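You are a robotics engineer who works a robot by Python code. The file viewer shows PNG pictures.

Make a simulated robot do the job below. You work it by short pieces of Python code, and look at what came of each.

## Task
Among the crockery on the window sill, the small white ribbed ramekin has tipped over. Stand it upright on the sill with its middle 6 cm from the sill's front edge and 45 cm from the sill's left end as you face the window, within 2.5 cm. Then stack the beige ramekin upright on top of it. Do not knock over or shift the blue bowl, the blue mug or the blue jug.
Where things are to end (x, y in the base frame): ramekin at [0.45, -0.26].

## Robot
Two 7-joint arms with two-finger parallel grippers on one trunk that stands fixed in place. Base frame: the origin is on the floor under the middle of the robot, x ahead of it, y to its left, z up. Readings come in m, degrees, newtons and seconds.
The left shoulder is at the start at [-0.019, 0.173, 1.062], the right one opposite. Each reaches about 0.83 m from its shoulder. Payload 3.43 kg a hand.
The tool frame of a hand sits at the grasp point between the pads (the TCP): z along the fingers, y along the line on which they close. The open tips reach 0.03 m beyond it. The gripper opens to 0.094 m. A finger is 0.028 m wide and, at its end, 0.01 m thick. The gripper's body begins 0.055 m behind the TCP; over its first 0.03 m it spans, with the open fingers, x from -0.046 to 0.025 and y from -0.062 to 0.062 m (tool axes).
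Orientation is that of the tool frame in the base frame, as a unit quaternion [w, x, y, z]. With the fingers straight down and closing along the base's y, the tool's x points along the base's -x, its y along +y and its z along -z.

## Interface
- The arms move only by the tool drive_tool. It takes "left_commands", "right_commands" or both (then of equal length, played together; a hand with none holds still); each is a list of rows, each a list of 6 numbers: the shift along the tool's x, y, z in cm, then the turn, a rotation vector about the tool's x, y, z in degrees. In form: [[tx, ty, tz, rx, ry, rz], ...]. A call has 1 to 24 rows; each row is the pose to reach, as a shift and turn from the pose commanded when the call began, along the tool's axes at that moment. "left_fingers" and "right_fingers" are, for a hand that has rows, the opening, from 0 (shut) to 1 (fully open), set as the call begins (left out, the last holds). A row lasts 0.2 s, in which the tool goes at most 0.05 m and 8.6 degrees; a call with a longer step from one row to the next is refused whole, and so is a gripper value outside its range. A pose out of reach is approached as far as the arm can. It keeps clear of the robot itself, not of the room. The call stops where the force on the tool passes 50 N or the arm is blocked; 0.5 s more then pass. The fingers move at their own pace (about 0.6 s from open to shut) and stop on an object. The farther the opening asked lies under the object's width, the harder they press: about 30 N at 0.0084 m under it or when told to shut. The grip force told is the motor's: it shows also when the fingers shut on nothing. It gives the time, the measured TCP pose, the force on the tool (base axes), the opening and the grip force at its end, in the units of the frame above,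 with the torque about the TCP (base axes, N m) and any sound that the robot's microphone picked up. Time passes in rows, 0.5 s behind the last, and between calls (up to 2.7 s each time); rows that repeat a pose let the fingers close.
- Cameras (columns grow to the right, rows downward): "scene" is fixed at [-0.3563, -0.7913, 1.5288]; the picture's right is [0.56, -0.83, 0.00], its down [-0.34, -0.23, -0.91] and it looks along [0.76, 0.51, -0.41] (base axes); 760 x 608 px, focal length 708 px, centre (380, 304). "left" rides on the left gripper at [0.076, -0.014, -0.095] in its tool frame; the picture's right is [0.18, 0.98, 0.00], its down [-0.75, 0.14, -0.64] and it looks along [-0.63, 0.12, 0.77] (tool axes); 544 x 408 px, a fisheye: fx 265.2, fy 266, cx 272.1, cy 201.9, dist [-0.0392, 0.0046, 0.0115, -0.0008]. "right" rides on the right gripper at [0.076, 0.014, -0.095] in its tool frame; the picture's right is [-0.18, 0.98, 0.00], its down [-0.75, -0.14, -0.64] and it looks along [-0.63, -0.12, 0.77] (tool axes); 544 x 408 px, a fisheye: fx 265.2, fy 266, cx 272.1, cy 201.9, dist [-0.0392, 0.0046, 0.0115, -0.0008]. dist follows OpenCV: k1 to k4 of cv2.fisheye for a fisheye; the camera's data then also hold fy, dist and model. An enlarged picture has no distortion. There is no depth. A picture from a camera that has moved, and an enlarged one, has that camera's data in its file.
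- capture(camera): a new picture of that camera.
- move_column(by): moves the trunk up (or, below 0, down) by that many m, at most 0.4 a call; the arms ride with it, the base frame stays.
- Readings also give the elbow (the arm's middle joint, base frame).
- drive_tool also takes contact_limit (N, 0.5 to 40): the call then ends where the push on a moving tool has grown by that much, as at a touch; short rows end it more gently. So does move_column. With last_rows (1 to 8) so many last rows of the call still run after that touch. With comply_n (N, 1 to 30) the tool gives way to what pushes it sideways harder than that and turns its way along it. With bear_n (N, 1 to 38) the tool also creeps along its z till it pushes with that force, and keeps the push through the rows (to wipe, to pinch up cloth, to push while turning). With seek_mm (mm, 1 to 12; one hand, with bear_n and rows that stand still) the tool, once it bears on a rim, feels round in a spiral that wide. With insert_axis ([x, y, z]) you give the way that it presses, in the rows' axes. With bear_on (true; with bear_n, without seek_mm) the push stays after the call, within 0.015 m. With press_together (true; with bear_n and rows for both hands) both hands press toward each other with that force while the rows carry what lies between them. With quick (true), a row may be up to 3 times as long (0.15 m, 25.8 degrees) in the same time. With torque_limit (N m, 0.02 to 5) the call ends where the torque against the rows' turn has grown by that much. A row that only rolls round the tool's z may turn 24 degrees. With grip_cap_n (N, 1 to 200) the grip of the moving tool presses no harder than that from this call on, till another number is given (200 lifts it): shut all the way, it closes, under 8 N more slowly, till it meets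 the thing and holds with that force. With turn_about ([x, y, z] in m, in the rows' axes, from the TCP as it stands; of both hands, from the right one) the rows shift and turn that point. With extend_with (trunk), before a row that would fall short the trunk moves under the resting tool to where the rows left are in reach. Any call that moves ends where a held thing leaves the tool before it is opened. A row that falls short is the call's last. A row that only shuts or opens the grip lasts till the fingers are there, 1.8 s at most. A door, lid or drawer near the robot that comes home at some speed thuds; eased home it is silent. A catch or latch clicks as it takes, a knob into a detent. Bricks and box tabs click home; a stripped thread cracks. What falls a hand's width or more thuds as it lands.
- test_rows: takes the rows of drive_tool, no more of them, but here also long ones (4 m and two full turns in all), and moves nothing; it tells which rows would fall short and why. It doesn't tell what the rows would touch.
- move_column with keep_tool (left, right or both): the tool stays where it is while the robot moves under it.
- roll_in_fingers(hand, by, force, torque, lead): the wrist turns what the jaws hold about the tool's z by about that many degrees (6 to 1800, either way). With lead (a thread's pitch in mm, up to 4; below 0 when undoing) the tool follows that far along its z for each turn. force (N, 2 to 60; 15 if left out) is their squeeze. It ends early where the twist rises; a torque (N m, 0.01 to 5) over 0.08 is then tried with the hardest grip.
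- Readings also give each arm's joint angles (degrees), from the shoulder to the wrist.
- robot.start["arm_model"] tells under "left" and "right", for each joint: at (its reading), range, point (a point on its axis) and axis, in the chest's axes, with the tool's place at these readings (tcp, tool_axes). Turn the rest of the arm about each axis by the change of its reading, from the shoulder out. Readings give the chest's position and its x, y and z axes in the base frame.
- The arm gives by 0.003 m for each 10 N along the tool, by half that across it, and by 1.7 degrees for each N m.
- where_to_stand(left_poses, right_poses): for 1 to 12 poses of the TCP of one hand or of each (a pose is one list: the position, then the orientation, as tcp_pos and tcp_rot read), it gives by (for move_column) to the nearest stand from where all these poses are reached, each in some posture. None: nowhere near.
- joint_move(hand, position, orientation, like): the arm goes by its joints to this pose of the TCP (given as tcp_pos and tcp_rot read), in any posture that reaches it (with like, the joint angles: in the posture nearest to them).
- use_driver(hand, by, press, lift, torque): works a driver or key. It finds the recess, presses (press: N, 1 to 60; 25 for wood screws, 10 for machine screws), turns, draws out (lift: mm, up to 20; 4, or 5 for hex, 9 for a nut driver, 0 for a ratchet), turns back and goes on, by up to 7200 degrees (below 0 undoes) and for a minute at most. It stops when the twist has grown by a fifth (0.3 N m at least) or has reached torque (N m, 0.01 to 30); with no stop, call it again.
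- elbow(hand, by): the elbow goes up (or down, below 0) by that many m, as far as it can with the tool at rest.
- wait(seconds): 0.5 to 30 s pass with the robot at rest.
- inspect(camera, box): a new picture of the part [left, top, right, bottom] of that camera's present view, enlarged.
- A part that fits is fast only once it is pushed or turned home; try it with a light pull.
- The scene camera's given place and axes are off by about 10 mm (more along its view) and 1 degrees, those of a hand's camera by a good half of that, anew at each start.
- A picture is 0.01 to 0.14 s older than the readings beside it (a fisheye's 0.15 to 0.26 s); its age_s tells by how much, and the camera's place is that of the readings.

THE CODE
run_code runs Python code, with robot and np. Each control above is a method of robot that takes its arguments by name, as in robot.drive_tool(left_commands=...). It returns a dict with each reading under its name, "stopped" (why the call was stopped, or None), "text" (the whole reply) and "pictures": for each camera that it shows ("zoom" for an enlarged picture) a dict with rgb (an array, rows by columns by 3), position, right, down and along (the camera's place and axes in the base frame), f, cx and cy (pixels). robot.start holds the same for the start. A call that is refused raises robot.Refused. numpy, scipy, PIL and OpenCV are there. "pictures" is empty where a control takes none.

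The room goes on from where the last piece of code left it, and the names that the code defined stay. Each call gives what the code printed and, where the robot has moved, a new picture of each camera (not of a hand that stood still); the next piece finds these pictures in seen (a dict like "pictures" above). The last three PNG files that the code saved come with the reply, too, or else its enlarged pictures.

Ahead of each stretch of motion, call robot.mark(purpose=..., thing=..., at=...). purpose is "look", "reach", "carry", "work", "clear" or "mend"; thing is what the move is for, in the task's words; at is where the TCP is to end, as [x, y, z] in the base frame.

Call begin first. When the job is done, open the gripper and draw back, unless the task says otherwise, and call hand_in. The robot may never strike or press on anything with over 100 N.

Request:
begin()

```text
The code runs in /workdir/runs/start0.
time: 0.0
left_tcp_pos: [0.3631, -0.0043, 1.2813]
left_tcp_rot: [0.0, 0.001, 1.0, 0.001]
left_contact_force: [-0.1, 0.2, -0.7]
left_moment: [0.02, 0.01, 0.0]
left_grip_width: 0.0941
left_finger_force: 0.0
left_joint angles: [-54.8, 32.6, -27.6, 45.5, -5.1, 111.7, 27.9]
left_elbow: [0.1324, 0.1134, 1.3451]
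right_tcp_pos: [0.2085, -0.2121, 1.3213]
right_tcp_rot: [0.0, 0.001, 1.0, 0.001]
right_contact_force: [0.0, -0.1, -0.6]
right_moment: [0.03, 0.03, 0.01]
right_grip_width: 0.0944
right_finger_force: 0.0
right_joint angles: [44.3, -23.2, 44.7, 80.6, -4.0, 111.8, -3.7]
right_elbow: [-0.0546, -0.194, 1.3862]
trunk travel left (down, up): [-0.335, 0.0]
chest position: [-0.0481, -0.0009, 1.0636]
chest axes: [[0.9978, 0.0, -0.0669], [0.0, 1.0, 0.0], [0.0669, 0.0, 0.9978]]
at 0 s; pictures: scene, right, left
```

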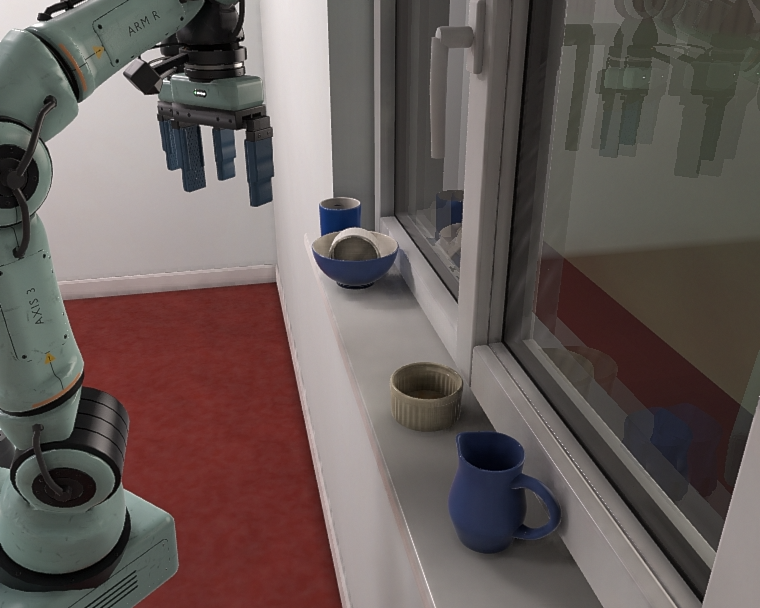

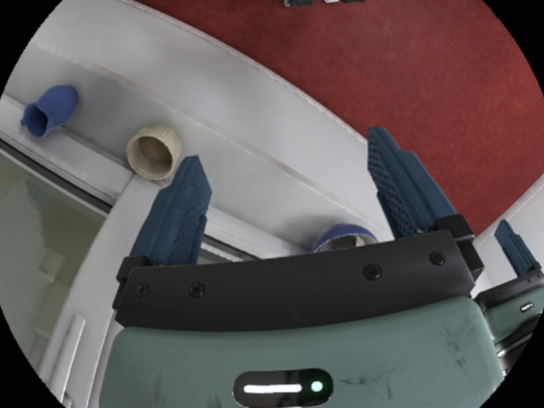

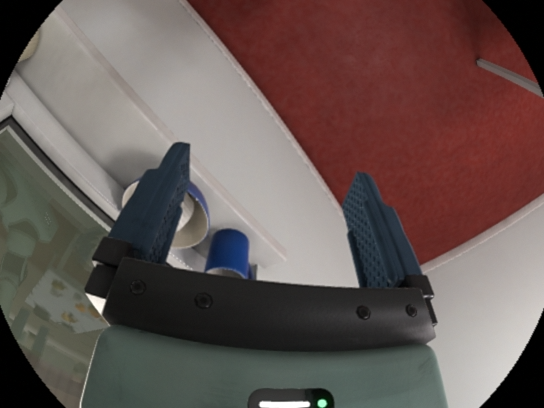

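```python
print(robot.start.keys())
for k,v in robot.start.items():
    if k not in('pictures',): print(k, v)
for c,p in robot.start['pictures'].items():
    print(c,{k:v for k,v in p.items() if k!='rgb'})
z1=robot.inspect(camera='scene',box=[295,185,420,305])
z2=robot.inspect(camera='scene',box=[370,340,490,450])
print({k:v for k,v in z1['pictures']['zoom'].items() if k!='rgb'}, z1['pictures']['zoom']['rgb'].shape)
```

```text
dict_keys(['stopped', 'text', 'time', 'left_tcp_pos', 'left_tcp_rot', 'left_contact_force', 'left_moment', 'left_grip_width', 'left_finger_force', 'left_joint angles', 'left_elbow', 'right_tcp_pos', 'right_tcp_rot', 'right_contact_force', 'right_moment', 'right_grip_width', 'right_finger_force', 'right_joint angles', 'right_elbow', 'trunk travel left (down, up)', 'chest position', 'chest axes', 'pictures', 'arm_model'])
stopped None
text time: 0.0
left_tcp_pos: [0.3631, -0.0043, 1.2813]
left_tcp_rot: [0.0, 0.001, 1.0, 0.001]
left_contact_force: [-0.1, 0.2, -0.7]
left_moment: [0.02, 0.01, 0.0]
left_grip_width: 0.0941
left_finger_force: 0.0
left_joint angles: [-54.8, 32.6, -27.6, 45.5, -5.1, 111.7, 27.9]
left_elbow: [0.1324, 0.1134, 1.3451]
right_tcp_pos: [0.2085, -0.2121, 1.3213]
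right_tcp_rot: [0.0, 0.001, 1.0, 0.001]
right_contact_force: [0.0, -0.1, -0.6]
right_moment: [0.03, 0.03, 0.01]
right_grip_width: 0.0944
right_finger_force: 0.0
right_joint angles: [44.3, -23.2, 44.7, 80.6, -4.0, 111.8, -3.7]
right_elbow: [-0.0546, -0.194, 1.3862]
trunk travel left (down, up): [-0.335, 0.0]
chest position: [-0.0481, -0.0009, 1.0636]
chest axes: [[0.9978, 0.0, -0.0669], [0.0, 1.0, 0.0], [0.0669, 0.0, 0.9978]]
time 0.0
left_tcp_pos [0.3631, -0.0043, 1.2813]
left_tcp_rot [0.0, 0.001, 1.0, 0.001]
left_contact_force [-0.1, 0.2, -0.7]
left_moment [0.02, 0.01, 0.0]
left_grip_width 0.0941
left_finger_force 0.0
left_joint angles [-54.8, 32.6, -27.6, 45.5, -5.1, 111.7, 27.9]
left_elbow [0.1324, 0.1134, 1.3451]
right_tcp_pos [0.2085, -0.2121, 1.3213]
right_tcp_rot [0.0, 0.001, 1.0, 0.001]
right_contact_force [0.0, -0.1, -0.6]
right_moment [0.03, 0.03, 0.01]
right_grip_width 0.0944
right_finger_force 0.0
right_joint angles [44.3, -23.2, 44.7, 80.6, -4.0, 111.8, -3.7]
right_elbow [-0.0546, -0.194, 1.3862]
trunk travel left (down, up) [-0.335, 0.0]
chest position [-0.0481, -0.0009, 1.0636]
chest axes [[0.9978, 0.0, -0.0669], [0.0, 1.0, 0.0], [0.0669, 0.0, 0.9978]]
arm_model {'left': {'at': [-54.84, 32.61, -27.64, 45.53, -5.13, 111.68, 27.87], 'range': [[-129.0, 129.0], [-84.0, 118.0], [-147.0, 147.0], [2.0, 147.0], [-164.0, 164.0], [-115.0, 115.0], [-172.0, 172.0]], 'point': [[0.03, 0.1192, -0.1485], [0.03, 0.1734, 0.0], [0.06, 0.1613, 0.0911], [0.1588, 0.1159, 0.2921], [0.2222, 0.0834, 0.3646], [0.383, -0.0044, 0.4504], [0.3878, -0.0045, 0.3805]], 'axis': [[0.0, 0.3429, 0.9394], [0.8175, 0.541, -0.1975], [-0.3104, 0.125, -0.9424], [0.4992, 0.8651, -0.0496], [-0.7947, 0.4343, -0.424], [0.4663, 0.8841, 0.0314], [-0.0675, 0.0002, 0.9977]], 'slides': [False, False, False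, False, False, False, False], 'tcp': [0.3969, -0.0045, 0.2458], 'tool_axes': [[-0.9977, -0.0001, -0.0675], [-0.0001, 1.0, -0.0002], [0.0675, -0.0002, -0.9977]]}, 'right': {'at': [44.34, -23.21, 44.72, 80.56, -4.02, 111.82, -3.74], 'range': [[-129.0, 129.0], [-84.0, 118.0], [-147.0, 147.0], [2.0, 147.0], [-164.0, 164.0], [-115.0, 115.0], [-172.0, 172.0]], 'point': [[0.03, -0.1192, -0.1485], [0.03, -0.1734, 0.0], [0.0027, -0.1789, 0.0926], [-0.0268, -0.1935, 0.3187], [0.0434, -0.2009, 0.3918], [0.2255, -0.2132, 0.4793], [0.2301, -0.2131, 0.4094]], 'axis': [[0.0, 0.3429, -0.9394], [0.6989, 0.6719, 0.2453], [-0.2819, -0.0564, 0.9578], [0.0341, 0.997, 0.0688], [0.8997, -0.0606, 0.4324], [0.0645, 0.9979, 0.0057], [0.0664, 0.0014, -0.9978]], 'slides': [False, False, False, False, False, False, False], 'tcp': [0.2391, -0.2129, 0.2747], 'tool_axes': [[-0.9978, -0.0004, -0.0664], [-0.0005, 1.0, 0.0013], [0.0664, 0.0014, -0.9978]]}}
scene {'position': array([-0.3563, -0.7913,  1.5288]), 'right': array([ 0.5584, -0.8296,  0.    ]), 'down': array([-0.3425, -0.2305, -0.9108]), 'along': array([ 0.7556,  0.5086, -0.4128]), 'f': 707.6, 'cx': 380.0, 'cy': 304.0, 'age_s': 0.015}
right {'position': array([ 0.1327, -0.1993,  1.4147]), 'right': array([1.826e-01, 9.832e-01, 9.000e-04]), 'down': array([ 0.7532, -0.1405,  0.6426]), 'along': array([ 0.6318, -0.1166, -0.7662]), 'f': 265.2, 'cx': 272.1, 'cy': 201.9, 'fy': 266.0, 'dist': array([-0.0392,  0.0046,  0.0115, -0.0008]), 'model': 'fisheye', 'age_s': 0.201}
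left {'position': array([ 0.2876, -0.0206,  1.3766]), 'right': array([-1.842e-01,  9.829e-01, -5.000e-04]), 'down': array([0.7539, 0.1417, 0.6415]), 'along': array([ 0.6306,  0.1178, -0.7672]), 'f': 265.2, 'cx': 272.1, 'cy': 201.9, 'fy': 266.0, 'dist': array([-0.0392,  0.0046,  0.0115, -0.0008]), 'model': 'fisheye', 'age_s': 0.221}
{'position': array([-0.3563, -0.7913,  1.5288]), 'right': array([ 0.5584, -0.8296,  0.    ]), 'down': array([-0.3425, -0.2305, -0.9108]), 'along': array([ 0.7556,  0.5086, -0.4128]), 'f': 3585.4, 'cx': 494.0, 'cy': 602.9, 'age_s': 0.015} (608, 760, 3)
at 0 s; pictures: 002_zoom.png, 003_zoom.png
```

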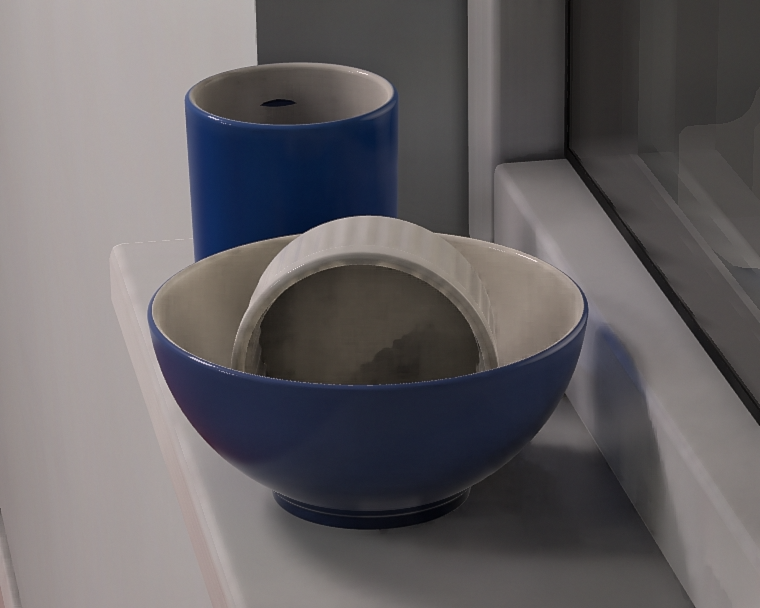

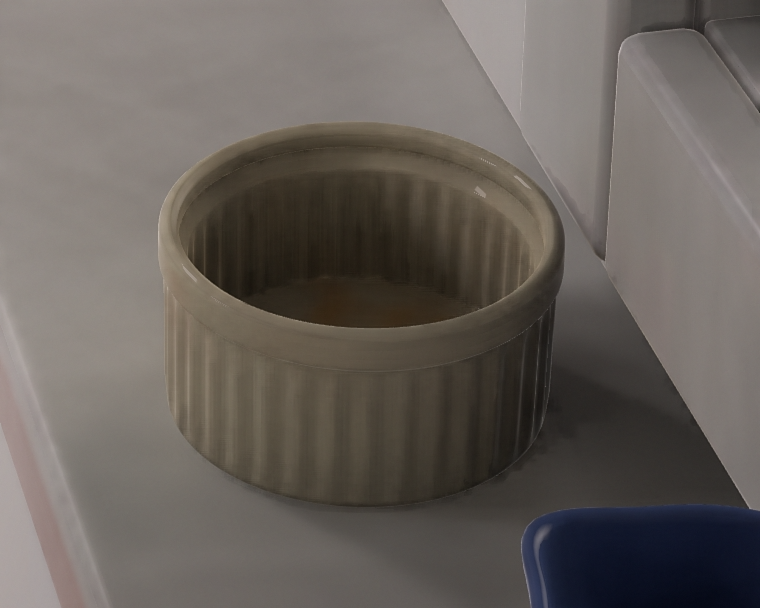

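```python
z3=robot.inspect(camera='left',box=[110,160,270,280])
z4=robot.inspect(camera='right',box=[295,200,395,275])
z5=robot.inspect(camera='scene',box=[320,215,392,273])
```

```text
at 0 s; pictures: 004_zoom.png, 005_zoom.png, 006_zoom.png
```

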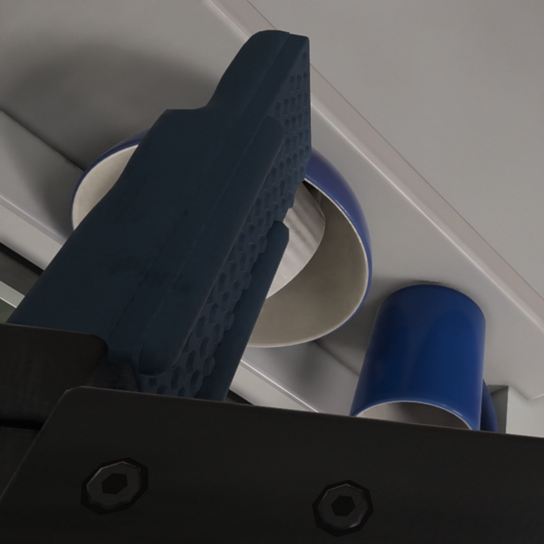

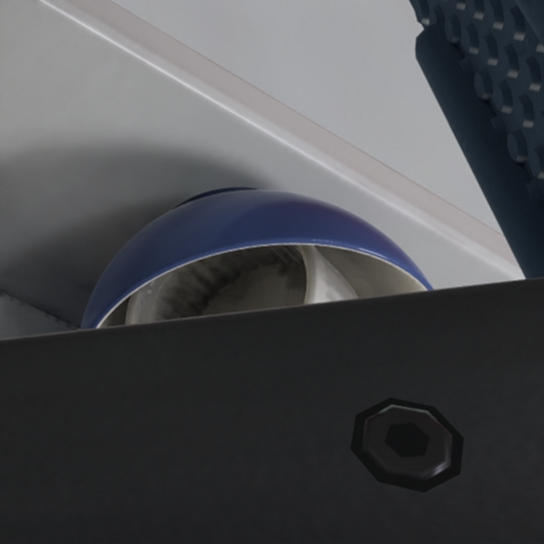

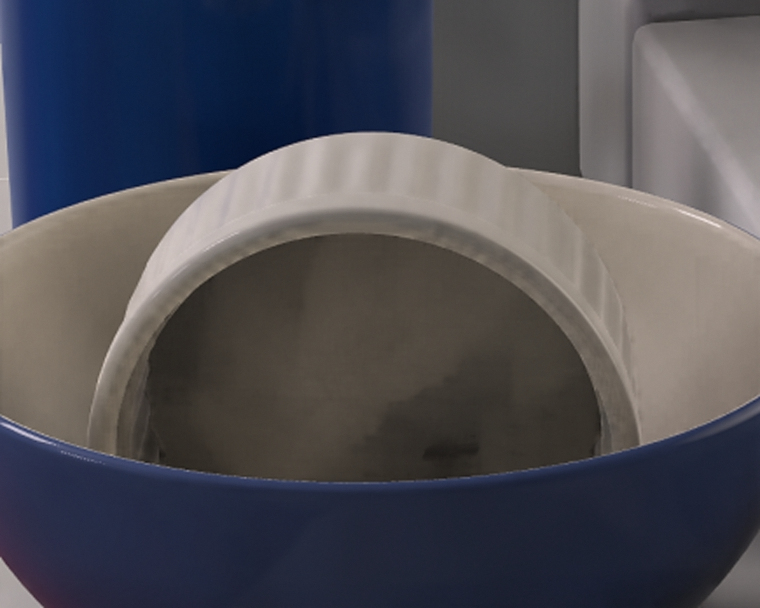

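```python
import cv2
from PIL import Image
from scipy.spatial.transform import Rotation as R
from scipy.optimize import least_squares
def ray(p,u,v):
    if p.get('model')=='fisheye':
        K=np.array([[p['f'],0,p['cx']],[0,p['fy'],p['cy']],[0,0,1]])
        xy=cv2.fisheye.undistortPoints(np.array([[[u,v]]],float),K,np.array(p['dist'],float))[0,0]
    else:
        xy=[(u-p['cx'])/p['f'],(v-p['cy'])/p.get('fy',p['f'])]
    d=xy[0]*np.array(p['right'])+xy[1]*np.array(p['down'])+np.array(p['along'])
    return np.array(p['position']),d/np.linalg.norm(d)
def proj(p,X):
    X=np.atleast_2d(X)-np.array(p['position'])
    c=np.stack([X@p['right'],X@p['down'],X@p['along']],1)
    if p.get('model')=='fisheye':
        r=np.hypot(c[:,0],c[:,1]); th=np.arctan2(r,c[:,2]); k=p['dist']
        thd=th*(1+k[0]*th**2+k[1]*th**4+k[2]*th**6+k[3]*th**8)
        s=thd/np.maximum(r,1e-12)
        return np.stack([p['f']*c[:,0]*s+p['cx'],p['fy']*c[:,1]*s+p['cy']],1)
    return np.stack([p['f']*c[:,0]/c[:,2]+p['cx'],p.get('fy',p['f'])*c[:,1]/c[:,2]+p['cy']],1)
def onz(p,u,v,z):
    o,d=ray(p,u,v); return o+d*(z-o[2])/d[2]
def tri(obs):
    A=np.zeros((3,3));b=np.zeros(3)
    for p,u,v in obs:
        o,d=ray(p,u,v); M=np.eye(3)-np.outer(d,d);A+=M;b+=M@o
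    X=np.linalg.solve(A,b)
    return X,[round(float(np.linalg.norm(np.cross(X-ray(p,u,v)[0],ray(p,u,v)[1]))),4) for p,u,v in obs]
S=robot.start['pictures']
Z=lambda z:z['pictures']['zoom']
z6=robot.inspect(camera='right',box=[110,110,200,200])
z7=robot.inspect(camera='left',box=[220,200,320,280])
z8=robot.inspect(camera='right',box=[5,70,95,150])
for z in (z3,z4,z6,z7): print({k:v for k,v in Z(z).items() if k!='rgb'})
print(tri([(S['scene'],427,381),(S['right'],151,157)]))
```

```text
{'position': array([ 0.2876, -0.0206,  1.3766]), 'right': array([-1.842e-01,  9.829e-01, -5.000e-04]), 'down': array([0.7539, 0.1417, 0.6415]), 'along': array([ 0.6306,  0.1178, -0.7672]), 'f': 740.1, 'cx': 549.7, 'cy': 208.6, 'age_s': 0.221}
{'position': array([ 0.1327, -0.1993,  1.4147]), 'right': array([1.826e-01, 9.832e-01, 9.000e-04]), 'down': array([ 0.7532, -0.1405,  0.6426]), 'along': array([ 0.6318, -0.1166, -0.7662]), 'f': 1252.3, 'cx': -108.7, 'cy': 83.3, 'age_s': 0.201}
{'position': array([ 0.1327, -0.1993,  1.4147]), 'right': array([1.826e-01, 9.832e-01, 9.000e-04]), 'down': array([ 0.7532, -0.1405,  0.6426]), 'along': array([ 0.6318, -0.1166, -0.7662]), 'f': 1144.1, 'cx': 863.7, 'cy': 520.3, 'age_s': 0.201}
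{'position': array([ 0.2876, -0.0206,  1.3766]), 'right': array([-1.842e-01,  9.829e-01, -5.000e-04]), 'down': array([0.7539, 0.1417, 0.6415]), 'along': array([ 0.6306,  0.1178, -0.7672]), 'f': 1377.8, 'cx': 283.6, 'cy': 64.4, 'age_s': 0.221}
(array([ 0.28708301, -0.42119189,  1.08620019]), [0.0063, 0.0063])
at 0 s; pictures: 007_zoom.png, 008_zoom.png, 009_zoom.png
```

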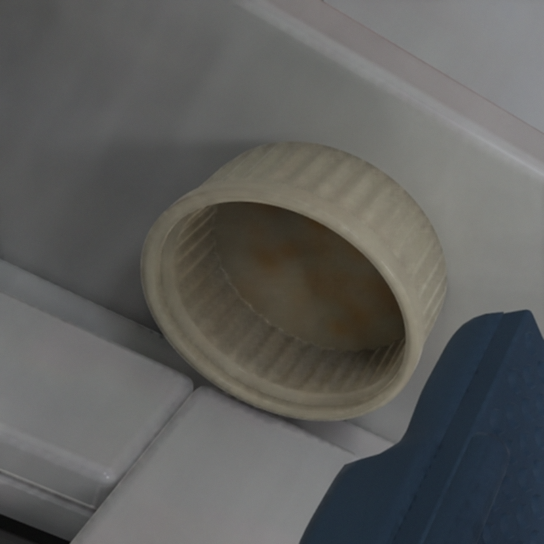

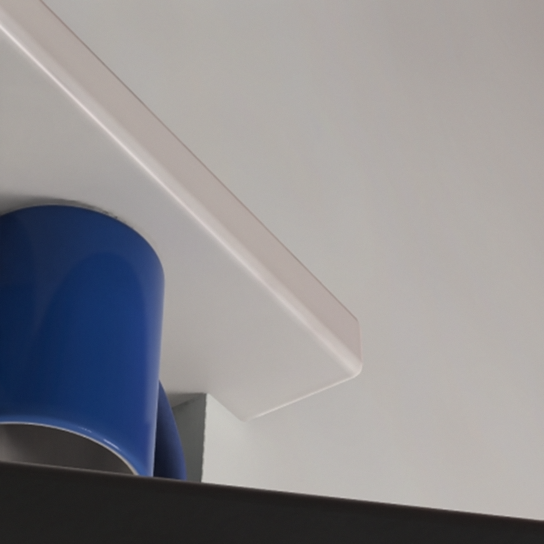

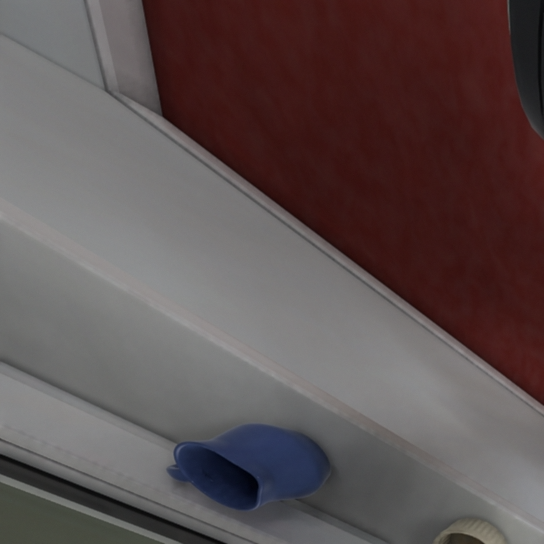

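```python
print('corner',tri([(Z(z1),114,245),(Z(z7),360,370)]))
print('beige rim c',tri([(Z(z2),362,231),(Z(z6),280,307)]))
print('frame corner',tri([(Z(z2),622,41),(Z(z6),106,474)]))
print('frame corner b',tri([(Z(z2),606,262),(Z(z6),194,386)]))
for zz in (1.02,1.04,1.06):
    print(zz)
    print(' L edge',onz(Z(z7),5,35,zz).round(3),onz(Z(z7),355,368,zz).round(3),onz(S['left'],47,10,zz).round(3))
    print(' R edge',onz(Z(z4),44,2,zz).round(3),onz(Z(z4),500,270,zz).round(3),onz(Z(z6),243,3,zz).round(3),onz(Z(z6),540,173,zz).round(3),onz(Z(z8),3,214,zz).round(3))
    print(' S edge',onz(Z(z1),116,247,zz).round(3),onz(Z(z1),242,600,zz).round(3),onz(Z(z2),5,330,zz).round(3),onz(Z(z2),103,600,zz).round(3),onz(S['scene'],436,605,zz).round(3))
```

```text
corner (array([0.66628851, 0.07678201, 1.07731415]), [0.001, 0.001])
beige rim c (array([ 0.28497664, -0.42272145,  1.0872196 ]), [0.0055, 0.0055])
frame corner (array([ 0.30678491, -0.47194232,  1.13789168]), [0.0062, 0.0062])
frame corner b (array([ 0.30970482, -0.47032463,  1.08298506]), [0.0052, 0.0052])
1.02
 L edge [ 0.585 -0.059  1.02 ] [0.736 0.093 1.02 ] [ 0.262 -0.385  1.02 ]
 R edge [ 0.428 -0.193  1.02 ] [6.23e-01 1.00e-03 1.02e+00] [ 0.204 -0.418  1.02 ] [ 0.277 -0.344  1.02 ] [-0.059 -0.678  1.02 ]
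 S edge [0.797 0.186 1.02 ] [ 0.529 -0.091  1.02 ] [ 0.304 -0.318  1.02 ] [ 0.226 -0.399  1.02 ] [ 0.06  -0.572  1.02 ]
1.04
 L edge [ 0.569 -0.057  1.04 ] [0.711 0.087 1.04 ] [ 0.263 -0.364  1.04 ]
 R edge [ 0.413 -0.194  1.04 ] [ 0.599 -0.009  1.04 ] [ 0.201 -0.407  1.04 ] [ 0.27  -0.337  1.04 ] [-0.049 -0.654  1.04 ]
 S edge [0.752 0.147 1.04 ] [ 0.494 -0.119  1.04 ] [ 0.278 -0.337  1.04 ] [ 0.203 -0.414  1.04 ] [ 0.043 -0.581  1.04 ]
1.06
 L edge [ 0.552 -0.055  1.06 ] [0.686 0.081 1.06 ] [ 0.265 -0.344  1.06 ]
 R edge [ 0.398 -0.194  1.06 ] [ 0.574 -0.019  1.06 ] [ 0.197 -0.396  1.06 ] [ 0.262 -0.329  1.06 ] [-0.04  -0.629  1.06 ]
 S edge [0.706 0.109 1.06 ] [ 0.459 -0.146  1.06 ] [ 0.252 -0.355  1.06 ] [ 0.18 -0.43  1.06] [ 0.027 -0.589  1.06 ]
at 0 s; pictures: none, as the robot has not moved
```

```python
z9=robot.inspect(camera='scene',box=[370,0,590,176])
z10=robot.inspect(camera='right',box=[10,270,140,400])
z11=robot.inspect(camera='scene',box=[320,200,570,400])
```

```text
at 0 s; pictures: 010_zoom.png, 011_zoom.png, 012_zoom.png
```

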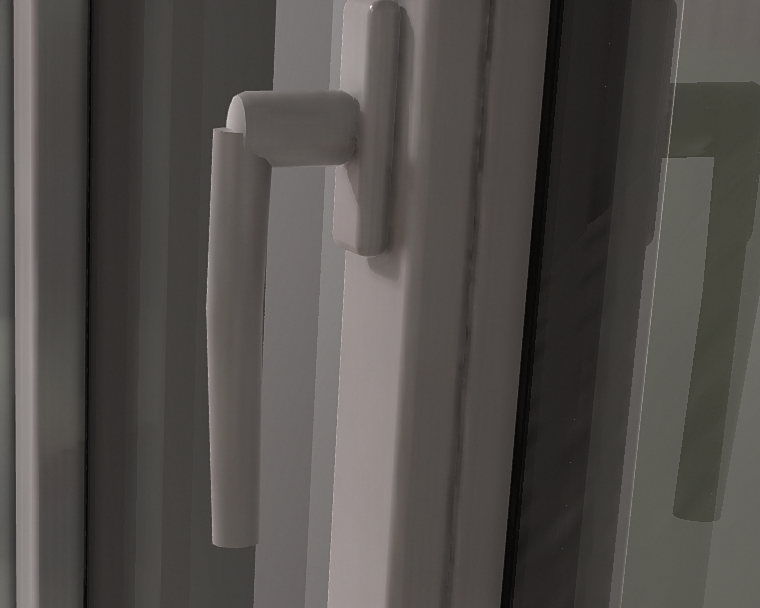

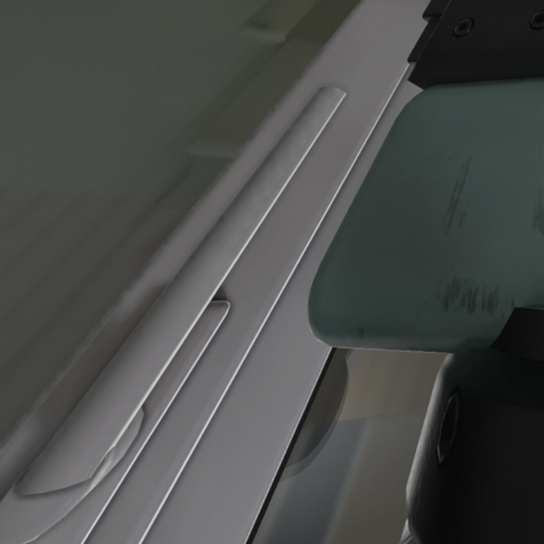

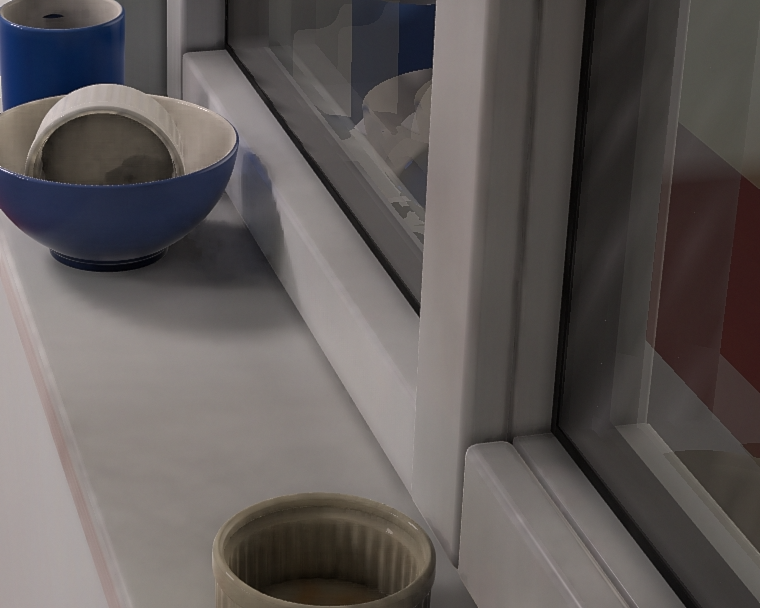

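```python
z12=robot.inspect(camera='scene',box=[60,0,335,220])
z13=robot.inspect(camera='right',box=[120,130,270,280])
z14=robot.inspect(camera='right',box=[330,105,480,255])
```

```text
at 0 s; pictures: 013_zoom.png, 014_zoom.png, 015_zoom.png
```

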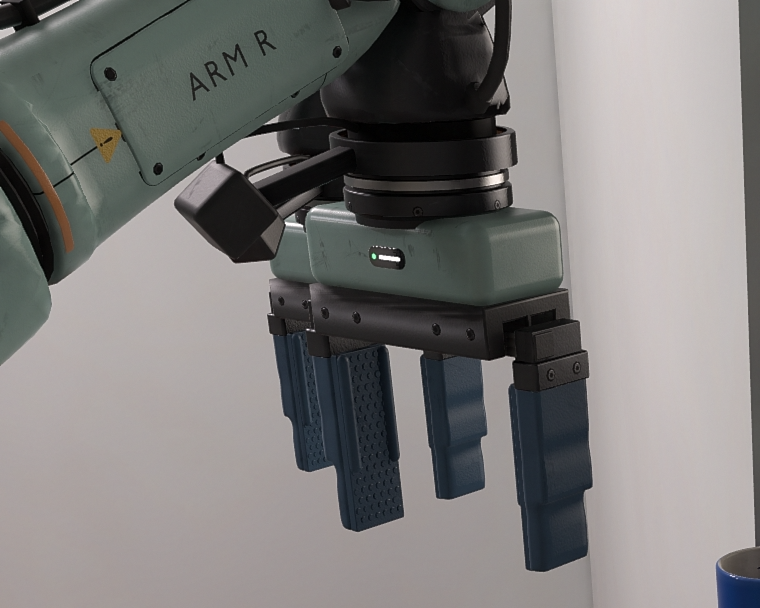

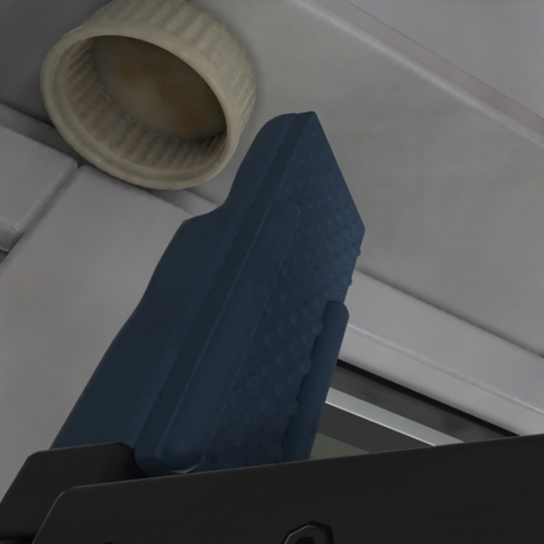

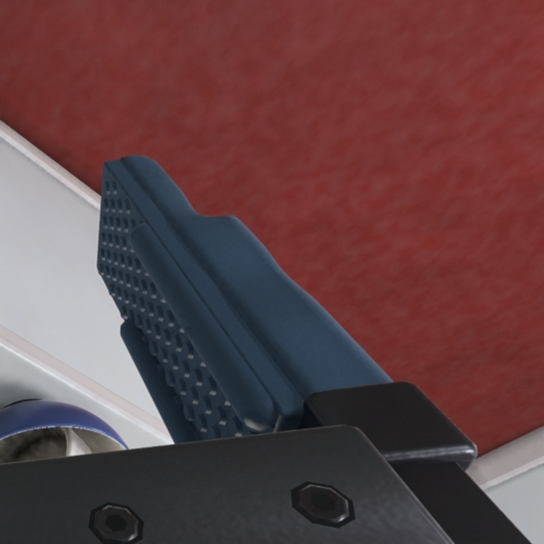

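```python
def Rq(q): return R.from_quat([q[1],q[2],q[3],q[0]])
def qR(r): q=r.as_quat(); return [q[3],q[0],q[1],q[2]]
st=robot.start
def tw(r,h,p): return np.array(r[h+'_tcp_pos'])+Rq(r[h+'_tcp_rot']).apply(p)
for x in (0.013,-0.013):
    print(proj(Z(z13),tw(st,'right',[x,-0.047,0.03])),proj(Z(z14),tw(st,'right',[x,0.047,0.03])),proj(Z(z3),tw(st,'left',[x,-0.047,0.03])))
for h in('right','left'):
  for x in (0.013,-0.013):
    print(h,x,proj(Z(z12),tw(st,h,[x,0.047,0.03])),proj(Z(z12),tw(st,h,[x,-0.057,0.03])))
Av=np.array([1,1,0])/2**.5; Nv=np.array([1,-1,0])/2**.5; Zv=np.array([0,0,1.])
def anz(X): X=np.asarray(X); return np.stack([X@Av,X@Nv,X@Zv],-1)
def W(a,n,z): return a*Av+n*Nv+z*Zv
X,e=tri([(Z(z9),234,545),(Z(z10),333,90)]);print('handle bottom',anz(X),e)
```

```text
[[279.69385256 124.30355047]] [[ 75.65991371 174.32663688]] [[316.79943331  -3.02798312]]
[[331.93506323 238.68150622]] [[ 71.49521368 275.91268884]] [[318.38238335 118.1134755 ]]
right 0.013 [[388.42749009 565.22855136]] [[570.64863364 607.2910581 ]]
right -0.013 [[433.21214662 551.16413913]] [[613.92993162 591.2644259 ]]
left 0.013 [[342.02699787 509.0256207 ]] [[479.1210284  538.30811699]]
left -0.013 [[377.84435744 499.04869905]] [[514.17571013 527.26987949]]
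handle bottom [-0.08455236  0.51068767  1.35136526] [0.0078, 0.0078]
at 0 s; pictures: none, as the robot has not moved
```

```python
def corr(p,c):
    # c: 3 shift (cam axes, m), 3 rot (cam axes, rad)
    M=np.stack([p['right'],p['down'],p['along']],1)
    u,_,vt=np.linalg.svd(M); M=u@vt
    M2=M@R.from_rotvec(c[3:]).as_matrix()
    q=dict(p); q['position']=np.array(p['position'])+M@c[:3]; q['right'],q['down'],q['along']=M2.T
    return q
def rays(p,uv):
    uv=np.asarray(uv,float)
    if p.get('model')=='fisheye':
        K=np.array([[p['f'],0,p['cx']],[0,p['fy'],p['cy']],[0,0,1]])
        xy=cv2.fisheye.undistortPoints(uv[None].copy(),K,np.array(p['dist'],float))[0]
    else: xy=(uv-[p['cx'],p['cy']])/p['f']
    d=xy[:,:1]*p['right']+xy[:,1:]*p['down']+p['along']
    return np.array(p['position']),d/np.linalg.norm(d,axis=1)[:,None]
def basis(ax):
    ax=ax/np.linalg.norm(ax); e1=np.cross(ax,Nv); e1/=np.linalg.norm(e1); return e1,np.cross(ax,e1)
def circ(c,ax,r,t):
    e1,e2=basis(ax); return c+r*(np.cos(t)[...,None]*e1+np.sin(t)[...,None]*e2)
def dcirc(p,uv,c,ax,r):
    # signed distance ray - circle (+ outside)
    o,d=rays(p,uv); t=np.linspace(0,2*np.pi,72,endpoint=False)[None].repeat(len(d),0); step=2*np.pi/72
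    for it in range(4):
        P=circ(c,ax,r,t)-o
        D=np.linalg.norm(np.cross(P,d[:,None]),axis=2); i=D.argmin(1); tb=t[np.arange(len(d)),i]
        t=tb[:,None]+np.linspace(-step,step,11)[None]; step/=5
    P=circ(c,ax,r,tb); T=np.cross(ax,P-c); Nn=np.cross(T,d); Nn/=np.linalg.norm(Nn,axis=1)[:,None]
    Nn*=np.sign(np.sum(Nn*(P-c),1))[:,None]
    return np.sum((o-P)*Nn,1)
def dline(p,uv,x0,dirn):
    o,d=rays(p,uv); n=np.cross(d,dirn); n/=np.linalg.norm(n,axis=1)[:,None]; return n@(x0-o)
def dpt(p,uv,X):
    dist=np.linalg.norm(X-p['position']); return (proj(p,X)[0]-uv)/p['f']*dist*((X-p['position'])@p['along']/dist)
class Par:
    def __init__(s): s.k={};s.x=[];s.sd=[]
    def add(s,n,v,sd):
        v=np.atleast_1d(v).astype(float); s.k[n]=(len(s.x),len(v)); s.x+=list(v); s.sd+=list(np.broadcast_to(sd,v.shape))
    def un(s,x): return {n:(x[i] if l==1 else x[i:i+l]) for n,(i,l) in s.k.items()}
    def solve(s,f,show=True):
        x0=np.array(s.x);sd=np.array(s.sd)
        def F(y):
            r=f(s.un(x0+y*sd)); return np.concatenate([np.ravel(v) for v in r.values()]+[y])
        o=least_squares(F,np.zeros(len(x0)),loss='soft_l1',f_scale=2.0,x_scale='jac',diff_step=None,max_nfev=60)
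        P=s.un(x0+o.x*sd); E=s.un(np.sqrt(np.diag(np.linalg.inv(o.jac.T@o.jac)))*sd)
        if show:
            for n in P: print(n,np.round(P[n],4),'+-',np.round(E[n],4))
            print({n:round(float(np.sqrt(np.mean(np.square(v)))),1) for n,v in f(P).items()})
        return P
def base_par():
    q=Par()
    q.add('cs',np.zeros(6),[.008,.008,.015,.015,.015,.015]); q.add('cr',np.zeros(6),[.004,.004,.006,.008,.008,.008]); q.add('cl',np.zeros(6),[.004,.004,.006,.008,.008,.008])
    q.add('tipw',0.013,0.001); q.add('tipz',0.03,0.0007)
    q.add('zs',1.04,.05); q.add('nf',0.442,.02); q.add('yaw',0,.03); q.add('aend',0.584,.02)
    q.add('bg',[-0.09,0.5],.05); q.add('bgh',0.043,.01); q.add('bgr',0.042,.01); q.add('bgt',0.003,.002); q.add('bgrb',0.040,.01)
    q.add('bw',[0.35,0.49],.05); q.add('bwh',0.07,.02); q.add('bwr',0.075,.02); q.add('bwf',0.035,.02)
    q.add('hd',[-0.08,.51,1.35],.05); q.add('fc',[-0.11,.55,1.08],.05)
    return q
def base_res(P):
    s=lambda z:corr(Z(z),P['cs']); r=lambda z:corr(Z(z),P['cr']); l=lambda z:corr(Z(z),P['cl'])
    w=P['tipw'];tz=P['tipz'];o={}
    o['tipR']=np.r_[dpt(r(z13),(315,111),tw(st,'right',[w,-.0472,tz])),dpt(r(z13),(365,229),tw(st,'right',[-w,-.0472,tz])),dpt(r(z14),(105,162),tw(st,'right',[w,.0472,tz])),dpt(r(z14),(97,267),tw(st,'right',[-w,.0472,tz]))]/.0005
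    o['tipL']=np.r_[dpt(l(z3),(309,37),tw(st,'left',[w,-.047,tz])),dpt(l(z3),(311,152),tw(st,'left',[-w,-.047,tz]))]/.0007
    o['tipS']=np.r_[dpt(s(z12),(356,530),tw(st,'right',[w,.047,tz])),dpt(s(z12),(403,517),tw(st,'right',[-w,.047,tz])),dpt(s(z12),(308,471),tw(st,'left',[w,.047,tz]))]/.001
    o['tipS2']=np.r_[dpt(s(z12),(541,571),tw(st,'right',[w,-.057,tz])),dpt(s(z12),(587,555),tw(st,'right',[-w,-.057,tz])),dpt(s(z12),(449,499),tw(st,'left',[w,-.057,tz])),dpt(s(z12),(485,488),tw(st,'left',[-w,-.057,tz]))]/.002
    dr=Av*np.cos(P['yaw'])+Nv*np.sin(P['yaw']); x0=W(0.134,P['nf'],P['zs']-0.001)
    o['edge']=np.r_[dline(l(z7),[(3,30),(160,188),(345,364)],x0,dr),dline(r(z4),[(44,2),(270,135),(500,272)],x0,dr),dline(r(z6),[(243,3),(540,173)],x0,dr),dline(r(z8),[(3,214)],x0,dr),dline(s(z1),[(116,250),(240,600)],x0,dr),dline(s(z2),[(5,330),(103,600)],x0,dr),dline(corr(S['scene'],P['cs']),[(436,605)],x0,dr)]/.0015
    Xc=x0+dr*(P['aend']-.134)
    o['corner']=np.r_[dpt(s(z1),(114,245),Xc),dpt(l(z7),(358,373),Xc)]/.002
    c=W(*P['bg'],P['zs']+P['bgh']); t=P['bgt']
    o['bgo']=np.r_[dcirc(s(z2),[(175,183),(210,155),(260,134),(320,124),(380,122),(440,133),(500,156),(545,195),(564,238)],c,Zv,P['bgr'])-t,dcirc(r(z6),[(141,262),(145,300),(165,338),(200,374),(250,404),(300,419),(350,418),(390,400)],c,Zv,P['bgr'])-t]/.0007
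    o['bgi']=np.r_[dcirc(s(z2),[(200,278),(240,303),(300,322),(370,328),(440,321),(500,297)],c,Zv,P['bgr'])+t,dcirc(r(z6),[(250,202),(290,210),(330,230),(370,262),(395,297)],c,Zv,P['bgr'])+t]/.0007
    c=W(*P['bg'],P['zs']+.003)
    o['bgb']=np.r_[dcirc(s(z2),[(172,420),(200,453),(250,485),(300,500),(360,506),(420,502),(480,484),(520,458),(545,420)],c,Zv,P['bgrb'])-.003,dcirc(r(z6),[(250,148),(290,142),(330,148),(370,165),(405,192),(435,232),(447,270)],c,Zv,P['bgrb'])-.003]/.001
    c=W(*P['bw'],P['zs']+P['bwh'])
    o['bwo']=np.r_[dcirc(s(z1),[(148,312),(170,277),(200,259),(250,242),(295,234),(440,232),(500,243),(550,263),(580,287),(589,308)],c,Zv,P['bwr'])-.0015,dcirc(l(z3),[(72,205),(260,348),(300,343),(340,325),(365,295)],c,Zv,P['bwr'])-.0015]/.0008
    o['bwi']=np.r_[dcirc(s(z1),[(540,352),(500,368),(450,378),(370,385),(300,381),(240,371),(190,352)],c,Zv,P['bwr'])+.0015,dcirc(r(z4),[(130,296),(190,263),(250,247),(310,244),(370,255)],c,Zv,P['bwr'])+.0015]/.0008
    o['bwf']=(dcirc(s(z1),[(280,506),(320,523),(370,528),(420,523),(462,505)],W(*P['bw'],P['zs']+.001),Zv,P['bwf'])-.001)/.001
    o['hd']=np.r_[dpt(s(z9),(234,544),W(*P['hd'])),dpt(r(z10),(335,91),W(*P['hd']))]/.003
    o['fc']=np.r_[dpt(s(z2),(606,262),W(*P['fc'])),dpt(r(z6),(194,386),W(*P['fc']))]/.003
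    return o
P=base_par().solve(base_res)
```

```text
cs [-0.0025 -0.0049  0.0046 -0.0247  0.0141  0.0102] +- [0.0029 0.0023 0.0078 0.0026 0.003  0.0033]
cr [-0.0058  0.0023 -0.0007 -0.0001 -0.0027 -0.0008] +- [0.0008 0.0008 0.0009 0.0037 0.0045 0.0028]
cl [ 0.0026 -0.006  -0.0048  0.0016  0.0025 -0.0016] +- [0.0013 0.0012 0.0028 0.0051 0.0058 0.0059]
tipw 0.0133 +- 0.0002
tipz 0.03 +- 0.0007
zs 1.0307 +- 0.003
nf 0.4411 +- 0.0019
yaw -0.0003 +- 0.0031
aend 0.5736 +- 0.0062
bg [-0.1037  0.5116] +- [0.0016 0.0023]
bgh 0.0437 +- 0.0012
bgr 0.0422 +- 0.0004
bgt 0.0024 +- 0.0006
bgrb 0.0396 +- 0.0007
bw [0.3079 0.4989] +- [0.0025 0.0023]
bwh 0.0657 +- 0.0014
bwr 0.0725 +- 0.0007
bwf 0.0346 +- 0.0017
hd [-0.0901  0.5208  1.3446] +- [0.0026 0.0039 0.0022]
fc [-0.1217  0.5623  1.0713] +- [0.003  0.004  0.0042]
{'tipR': 0.3, 'tipL': 0.1, 'tipS': 0.4, 'tipS2': 0.2, 'edge': 0.7, 'corner': 0.4, 'bgo': 0.3, 'bgi': 0.4, 'bgb': 0.2, 'bwo': 0.3, 'bwi': 0.3, 'bwf': 0.1, 'hd': 0.1, 'fc': 0.1}
at 0 s; pictures: none, as the robot has not moved
```

```python
P0=dict(P)
def axis_of(yaw,pit): # direction mouth -> base ; pit>0: base lower than mouth (mouth looks up)
    return (Av*np.cos(yaw)+Nv*np.sin(yaw))*np.cos(pit)-Zv*np.sin(pit)
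def white_par(q):
    q.add('wm',[0.285,0.5,1.085],.03); q.add('wy',0,.3); q.add('wp',0,.3); q.add('wr',0.042,.01); q.add('wt',.0025,.001); q.add('wh',.038,.005); q.add('wrb',.038,.004)
def white_res(P):
    s=lambda z:corr(Z(z),P['cs']); r=lambda z:corr(Z(z),P['cr']); l=lambda z:corr(Z(z),P['cl'])
    c=W(*P['wm']);ax=axis_of(P['wy'],P['wp']);t=P['wt'];o={}
    o['wo']=(dcirc(s(z5),[(88,440),(92,400),(105,360),(122,325),(641,430),(637,395)],c,ax,P['wr'])-t)/.0005
    o['wo2']=(dcirc(s(z5),[(190,272),(260,228),(310,215),(365,211),(420,215),(480,235),(540,275),(585,325)],c,ax,P['wr']))/.001
    o['wb']=(dcirc(s(z5),[(180,222),(215,185),(260,157),(310,138),(370,131),(430,138),(480,156),(560,205),(595,250),(617,290)],c+ax*P['wh'],ax,P['wrb'])-.003)/.0007
    o['wR']=np.r_[dcirc(r(z4),[(309,250),(313,275),(309,302)],c,ax,P['wr']),dcirc(r(z4),[(126,322),(130,300)],c,ax,P['wr'])-t]/.001
    o['wL']=(dcirc(l(z3),[(324,230),(318,250),(300,272),(270,296)],c+ax*P['wh'],ax,P['wrb'])-.003)/.001
    return o
q=base_par(); white_par(q)
P=q.solve(lambda P:{**base_res(P),**white_res(P)})
def draw(p,curves,name,gain=1.5,sc=1):
    im=np.clip(p['rgb'].astype(float)*gain,0,255).astype(np.uint8).copy()
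    if sc!=1: im=cv2.resize(im,None,fx=sc,fy=sc,interpolation=cv2.INTER_CUBIC)
    for cv in curves:
        uv=proj(p,cv)*sc
        for u,v in uv:
            if abs(u)<5000 and abs(v)<5000: cv2.circle(im,(int(round(u)),int(round(v))),1,(255,0,0),-1)
    Image.fromarray(im).save(name)
tt=np.linspace(0,2*np.pi,90)
c=W(*P['wm']);ax=axis_of(P['wy'],P['wp'])
cur=[circ(c,ax,P['wr'],tt),circ(c+ax*P['wh'],ax,P['wrb']+.003,tt),circ(W(*P['bw'],P['zs']+P['bwh']),Zv,P['bwr'],tt)]
draw(corr(Z(z1),P['cs']),cur,'a.png');draw(corr(Z(z4),P['cr']),cur,'b.png');draw(corr(Z(z3),P['cl']),cur,'c.png')
```

```text
cs [-0.0026 -0.0051  0.0055 -0.0248  0.014   0.0102] +- [0.0029 0.0022 0.0077 0.0026 0.003  0.0033]
cr [-0.0059  0.0023 -0.0007 -0.0004 -0.0019 -0.0007] +- [0.0008 0.0008 0.0009 0.0037 0.0043 0.0028]
cl [ 0.0026 -0.0061 -0.0044  0.0017  0.002  -0.0027] +- [0.0013 0.0012 0.0028 0.0051 0.0057 0.0058]
tipw 0.0133 +- 0.0002
tipz 0.03 +- 0.0007
zs 1.0309 +- 0.003
nf 0.4409 +- 0.0019
yaw -0.0003 +- 0.0031
aend 0.5729 +- 0.0061
bg [-0.1034  0.5114] +- [0.0016 0.0023]
bgh 0.0436 +- 0.0012
bgr 0.0421 +- 0.0004
bgt 0.0024 +- 0.0006
bgrb 0.0395 +- 0.0007
bw [0.3078 0.4987] +- [0.0024 0.0023]
bwh 0.0657 +- 0.0014
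bwr 0.0724 +- 0.0006
bwf 0.0346 +- 0.0017
hd [-0.09    0.5206  1.3445] +- [0.0026 0.0039 0.0022]
fc [-0.1214  0.5621  1.0714] +- [0.003  0.0039 0.0041]
wm [0.2849 0.4934 1.0812] +- [0.0029 0.0022 0.0025]
wy 0.2313 +- 0.013
wp 0.0193 +- 0.034
wr 0.0427 +- 0.0008
wt 0.0022 +- 0.0006
wh 0.0406 +- 0.0019
wrb 0.039 +- 0.001
{'tipR': 0.3, 'tipL': 0.2, 'tipS': 0.4, 'tipS2': 0.2, 'edge': 0.7, 'corner': 0.4, 'bgo': 0.3, 'bgi': 0.4, 'bgb': 0.2, 'bwo': 0.3, 'bwi': 0.4, 'bwf': 0.1, 'hd': 0.1, 'fc': 0.1, 'wo': 0.4, 'wo2': 0.2, 'wb': 0.3, 'wR': 0.6, 'wL': 0.5}
at 0 s; pictures: a.png, b.png, c.png
```

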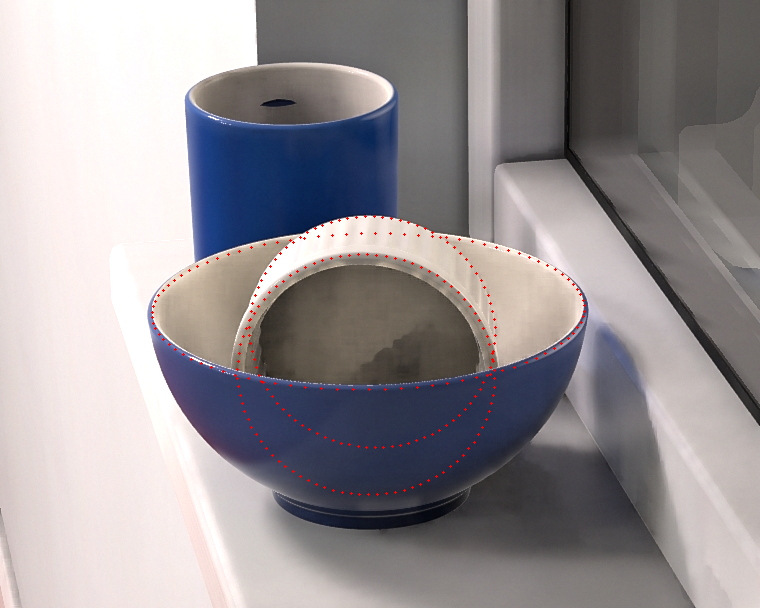

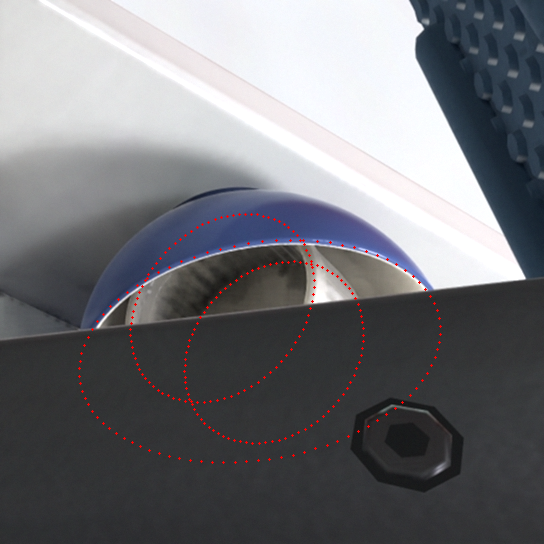

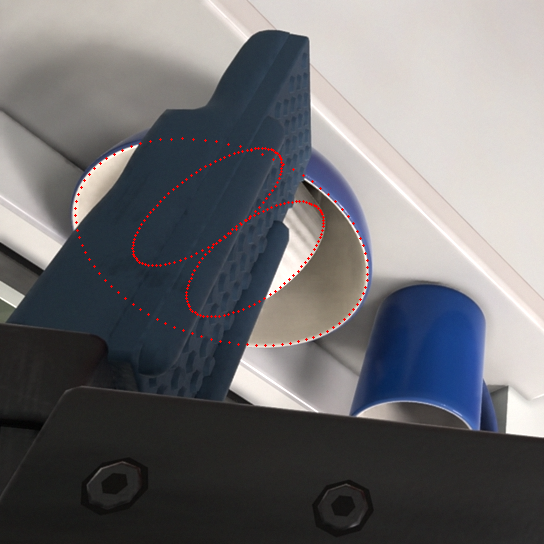

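```python
P1=dict(P)
from scipy.spatial.transform import Slerp
from scipy.interpolate import CubicSpline
sc_=lambda z:corr(Z(z),P['cs'])
def onn(p,u,v,n):
    o,d=ray(p,u,v); return anz(o+d*(n-o@Nv)/(d@Nv)).round(3)
print('rail',onn(sc_(z1),497,168,.562),onn(sc_(z1),565,395,.562),onn(sc_(z1),690,605,.562),onn(sc_(z2),622,41,.562),anz(onz(sc_(z1),760,420,1.125)),onn(sc_(z11),411,495,.562))
def pose(r,h='right'): return np.array(r[h+'_tcp_pos']),Rq(r[h+'_tcp_rot'])
def rows_from(p0,R0,poses):
    return [list(np.r_[R0.inv().apply(p-p0)*100,(R0.inv()*Rr).as_rotvec(degrees=True)].round(3)) for p,Rr in poses]
def ease(n,acc=0.25):
    t=np.arange(1,n+1)/n; v=1/(1-acc)
    return np.where(t<acc,v*t*t/(2*acc),np.where(t>1-acc,1-v*(1-t)**2/(2*acc),v*(t-acc/2)))
def bez(ps,s):
    ps=[np.asarray(p,float) for p in ps]
    while len(ps)>1: ps=[a*(1-s)+b*s for a,b in zip(ps[:-1],ps[1:])]
    return ps[0]
def slerp(R0,R1,s): return R0*R.from_rotvec((R0.inv()*R1).as_rotvec()*s)
def Rside(yaw,pit):
    z=axis_of(yaw,pit); x=np.cross(Zv,axis_of(yaw,0)); return R.from_matrix(np.stack([x,np.cross(z,x),z],1))
def steps(p0,R0,poses):
    L=[(p0,R0)]+poses
    return round(max(np.linalg.norm(a[0]-b[0]) for a,b in zip(L,L[1:])),4),round(max(np.degrees((a[1].inv()*b[1]).magnitude()) for a,b in zip(L,L[1:])),2)
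p0,R0=pose(st)
Rpre=Rside(P['wy'],np.radians(11))
top=W(*P['wm'])+Zv*0.042
ppre=top-Rpre.apply([0,0,0.065])+Zv*0.006
print('pre',ppre,anz(ppre),Rpre.as_matrix().round(2))
poses=[(bez([p0,ppre-Rpre.apply([0,0,.07])+Zv*0.05-Nv*0.02,ppre],s),slerp(R0,Rpre,s)) for s in ease(17,.2)]
print(steps(p0,R0,poses))
for p,Rr in poses: print(anz(p).round(3),anz(p+Rr.apply([0,0,-.205])).round(3))
rows=rows_from(p0,R0,poses)
print(robot.test_rows(right_commands=rows)['text'])
Rg=Rside(P['wy'],np.radians(6)); pg=top-Rg.apply([0,0,.005])
Rp=Rside(0,np.radians(96)); pp=W(.134+.042,.502,1.08)
print(robot.test_rows(right_commands=rows_from(p0,R0,[(ppre,Rpre),(pg,Rg),(pg+Zv*.09,Rg),(pp+Zv*.05,Rp),(pp,Rp),(pp+Zv*.06,Rp),(W(-.06,.51,1.14),Rp),(W(-.06,.51,1.08),Rp)]))['text'])
```

```text
rail [0.397 0.562 1.111] [0.288 0.562 1.067] [0.123 0.562 1.066] [-0.122  0.562  1.127] [0.12075161 0.58120828 1.125     ] [-0.059  0.562  1.069]
pre [ 0.49607136 -0.18099501  1.14163159] [0.22279262 0.47875823 1.14163159] [[-0.53  0.16  0.83]
 [ 0.85  0.1   0.52]
 [-0.    0.98 -0.19]]
(np.float64(0.0323), np.float64(6.99))
[1.000e-03 3.010e-01 1.319e+00] [-0.002  0.302  1.524]
[0.011 0.31  1.311] [-0.002  0.313  1.516]
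[0.027 0.325 1.299] [-1.000e-03  3.320e-01  1.502e+00]
[0.048 0.344 1.283] [0.    0.354 1.482]
[0.069 0.362 1.268] [0.    0.374 1.461]
[0.088 0.378 1.253] [-0.     0.391  1.437]
[0.107 0.394 1.239] [-1.000e-03  4.060e-01  1.413e+00]
[0.125 0.409 1.225] [-1.000e-03  4.180e-01  1.387e+00]
[0.141 0.422 1.212] [-0.     0.428  1.36 ]
[0.157 0.434 1.199] [1.000e-03 4.340e-01 1.332e+00]
[0.171 0.445 1.187] [0.003 0.439 1.304]
[0.185 0.455 1.175] [0.006 0.441 1.275]
[0.198 0.464 1.165] [0.011 0.441 1.246]
[0.209 0.471 1.154] [0.017 0.439 1.218]
[0.217 0.475 1.147] [0.022 0.436 1.197]
[0.221 0.478 1.143] [0.026 0.433 1.185]
[0.223 0.479 1.142] [0.027 0.433 1.181]
every row is in reach
every row is in reach
at 0 s; pictures: scene
```

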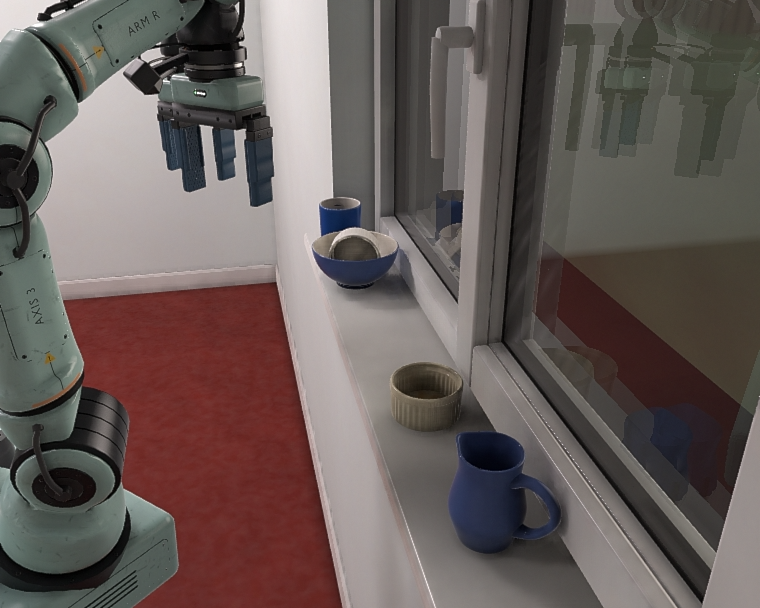

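```python
def show(r,h='right'):
    p,Rr=pose(r,h)
    print('t',r['time'],'stop',r['stopped'],'anz',anz(p).round(4),'F',r[h+'_contact_force'],'M',r[h+'_moment'],'w',r[h+'_grip_width'],'gf',r[h+'_finger_force'],'q',r[h+'_joint angles'],'elbow',anz(np.array(r[h+'_elbow'])).round(3))
robot.mark(purpose='reach',thing='white ribbed ramekin',at=list(pg))
r1=robot.drive_tool(right_commands=rows,right_fingers=0.26)
print(r1['text']); show(r1)
```

```text
time: 4.0
left_tcp_pos: [0.3632, -0.0043, 1.2813]
left_tcp_rot: [0.0, 0.001, 1.0, 0.001]
left_contact_force: [-0.5, 0.3, -0.2]
left_moment: [-0.02, -0.01, -0.02]
left_grip_width: 0.0941
left_finger_force: 0.0
left_joint angles: [-54.8, 32.6, -27.6, 45.5, -5.1, 111.7, 27.9]
left_elbow: [0.1324, 0.1134, 1.3451]
right_tcp_pos: [0.4951, -0.1799, 1.1415]
right_tcp_rot: [0.308, 0.375, 0.675, 0.556]
right_contact_force: [-0.1, -0.8, 0.5]
right_moment: [-0.01, -0.02, 0.02]
right_grip_width: 0.0241
right_finger_force: 0.0
right_joint angles: [41.5, 8.7, 34.5, 118.0, 107.7, 32.8, -57.9]
right_elbow: [0.0742, -0.3159, 1.3382]
right joints allow a turn about the tool's z of: [300.0, -110.0]
trunk travel left (down, up): [-0.335, 0.0]
chest position: [-0.0481, -0.0009, 1.0636]
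chest axes: [[0.9978, 0.0, -0.067], [0.0, 1.0, 0.0], [0.067, 0.0, 0.9978]]
t 4.0 stop None anz [0.2229 0.4773 1.1415] F [-0.1, -0.8, 0.5] M [-0.01, -0.02, 0.02] w 0.0241 gf 0.0 q [41.5, 8.7, 34.5, 118.0, 107.7, 32.8, -57.9] elbow [-0.171  0.276  1.338]
at 4 s; pictures: scene, right
```

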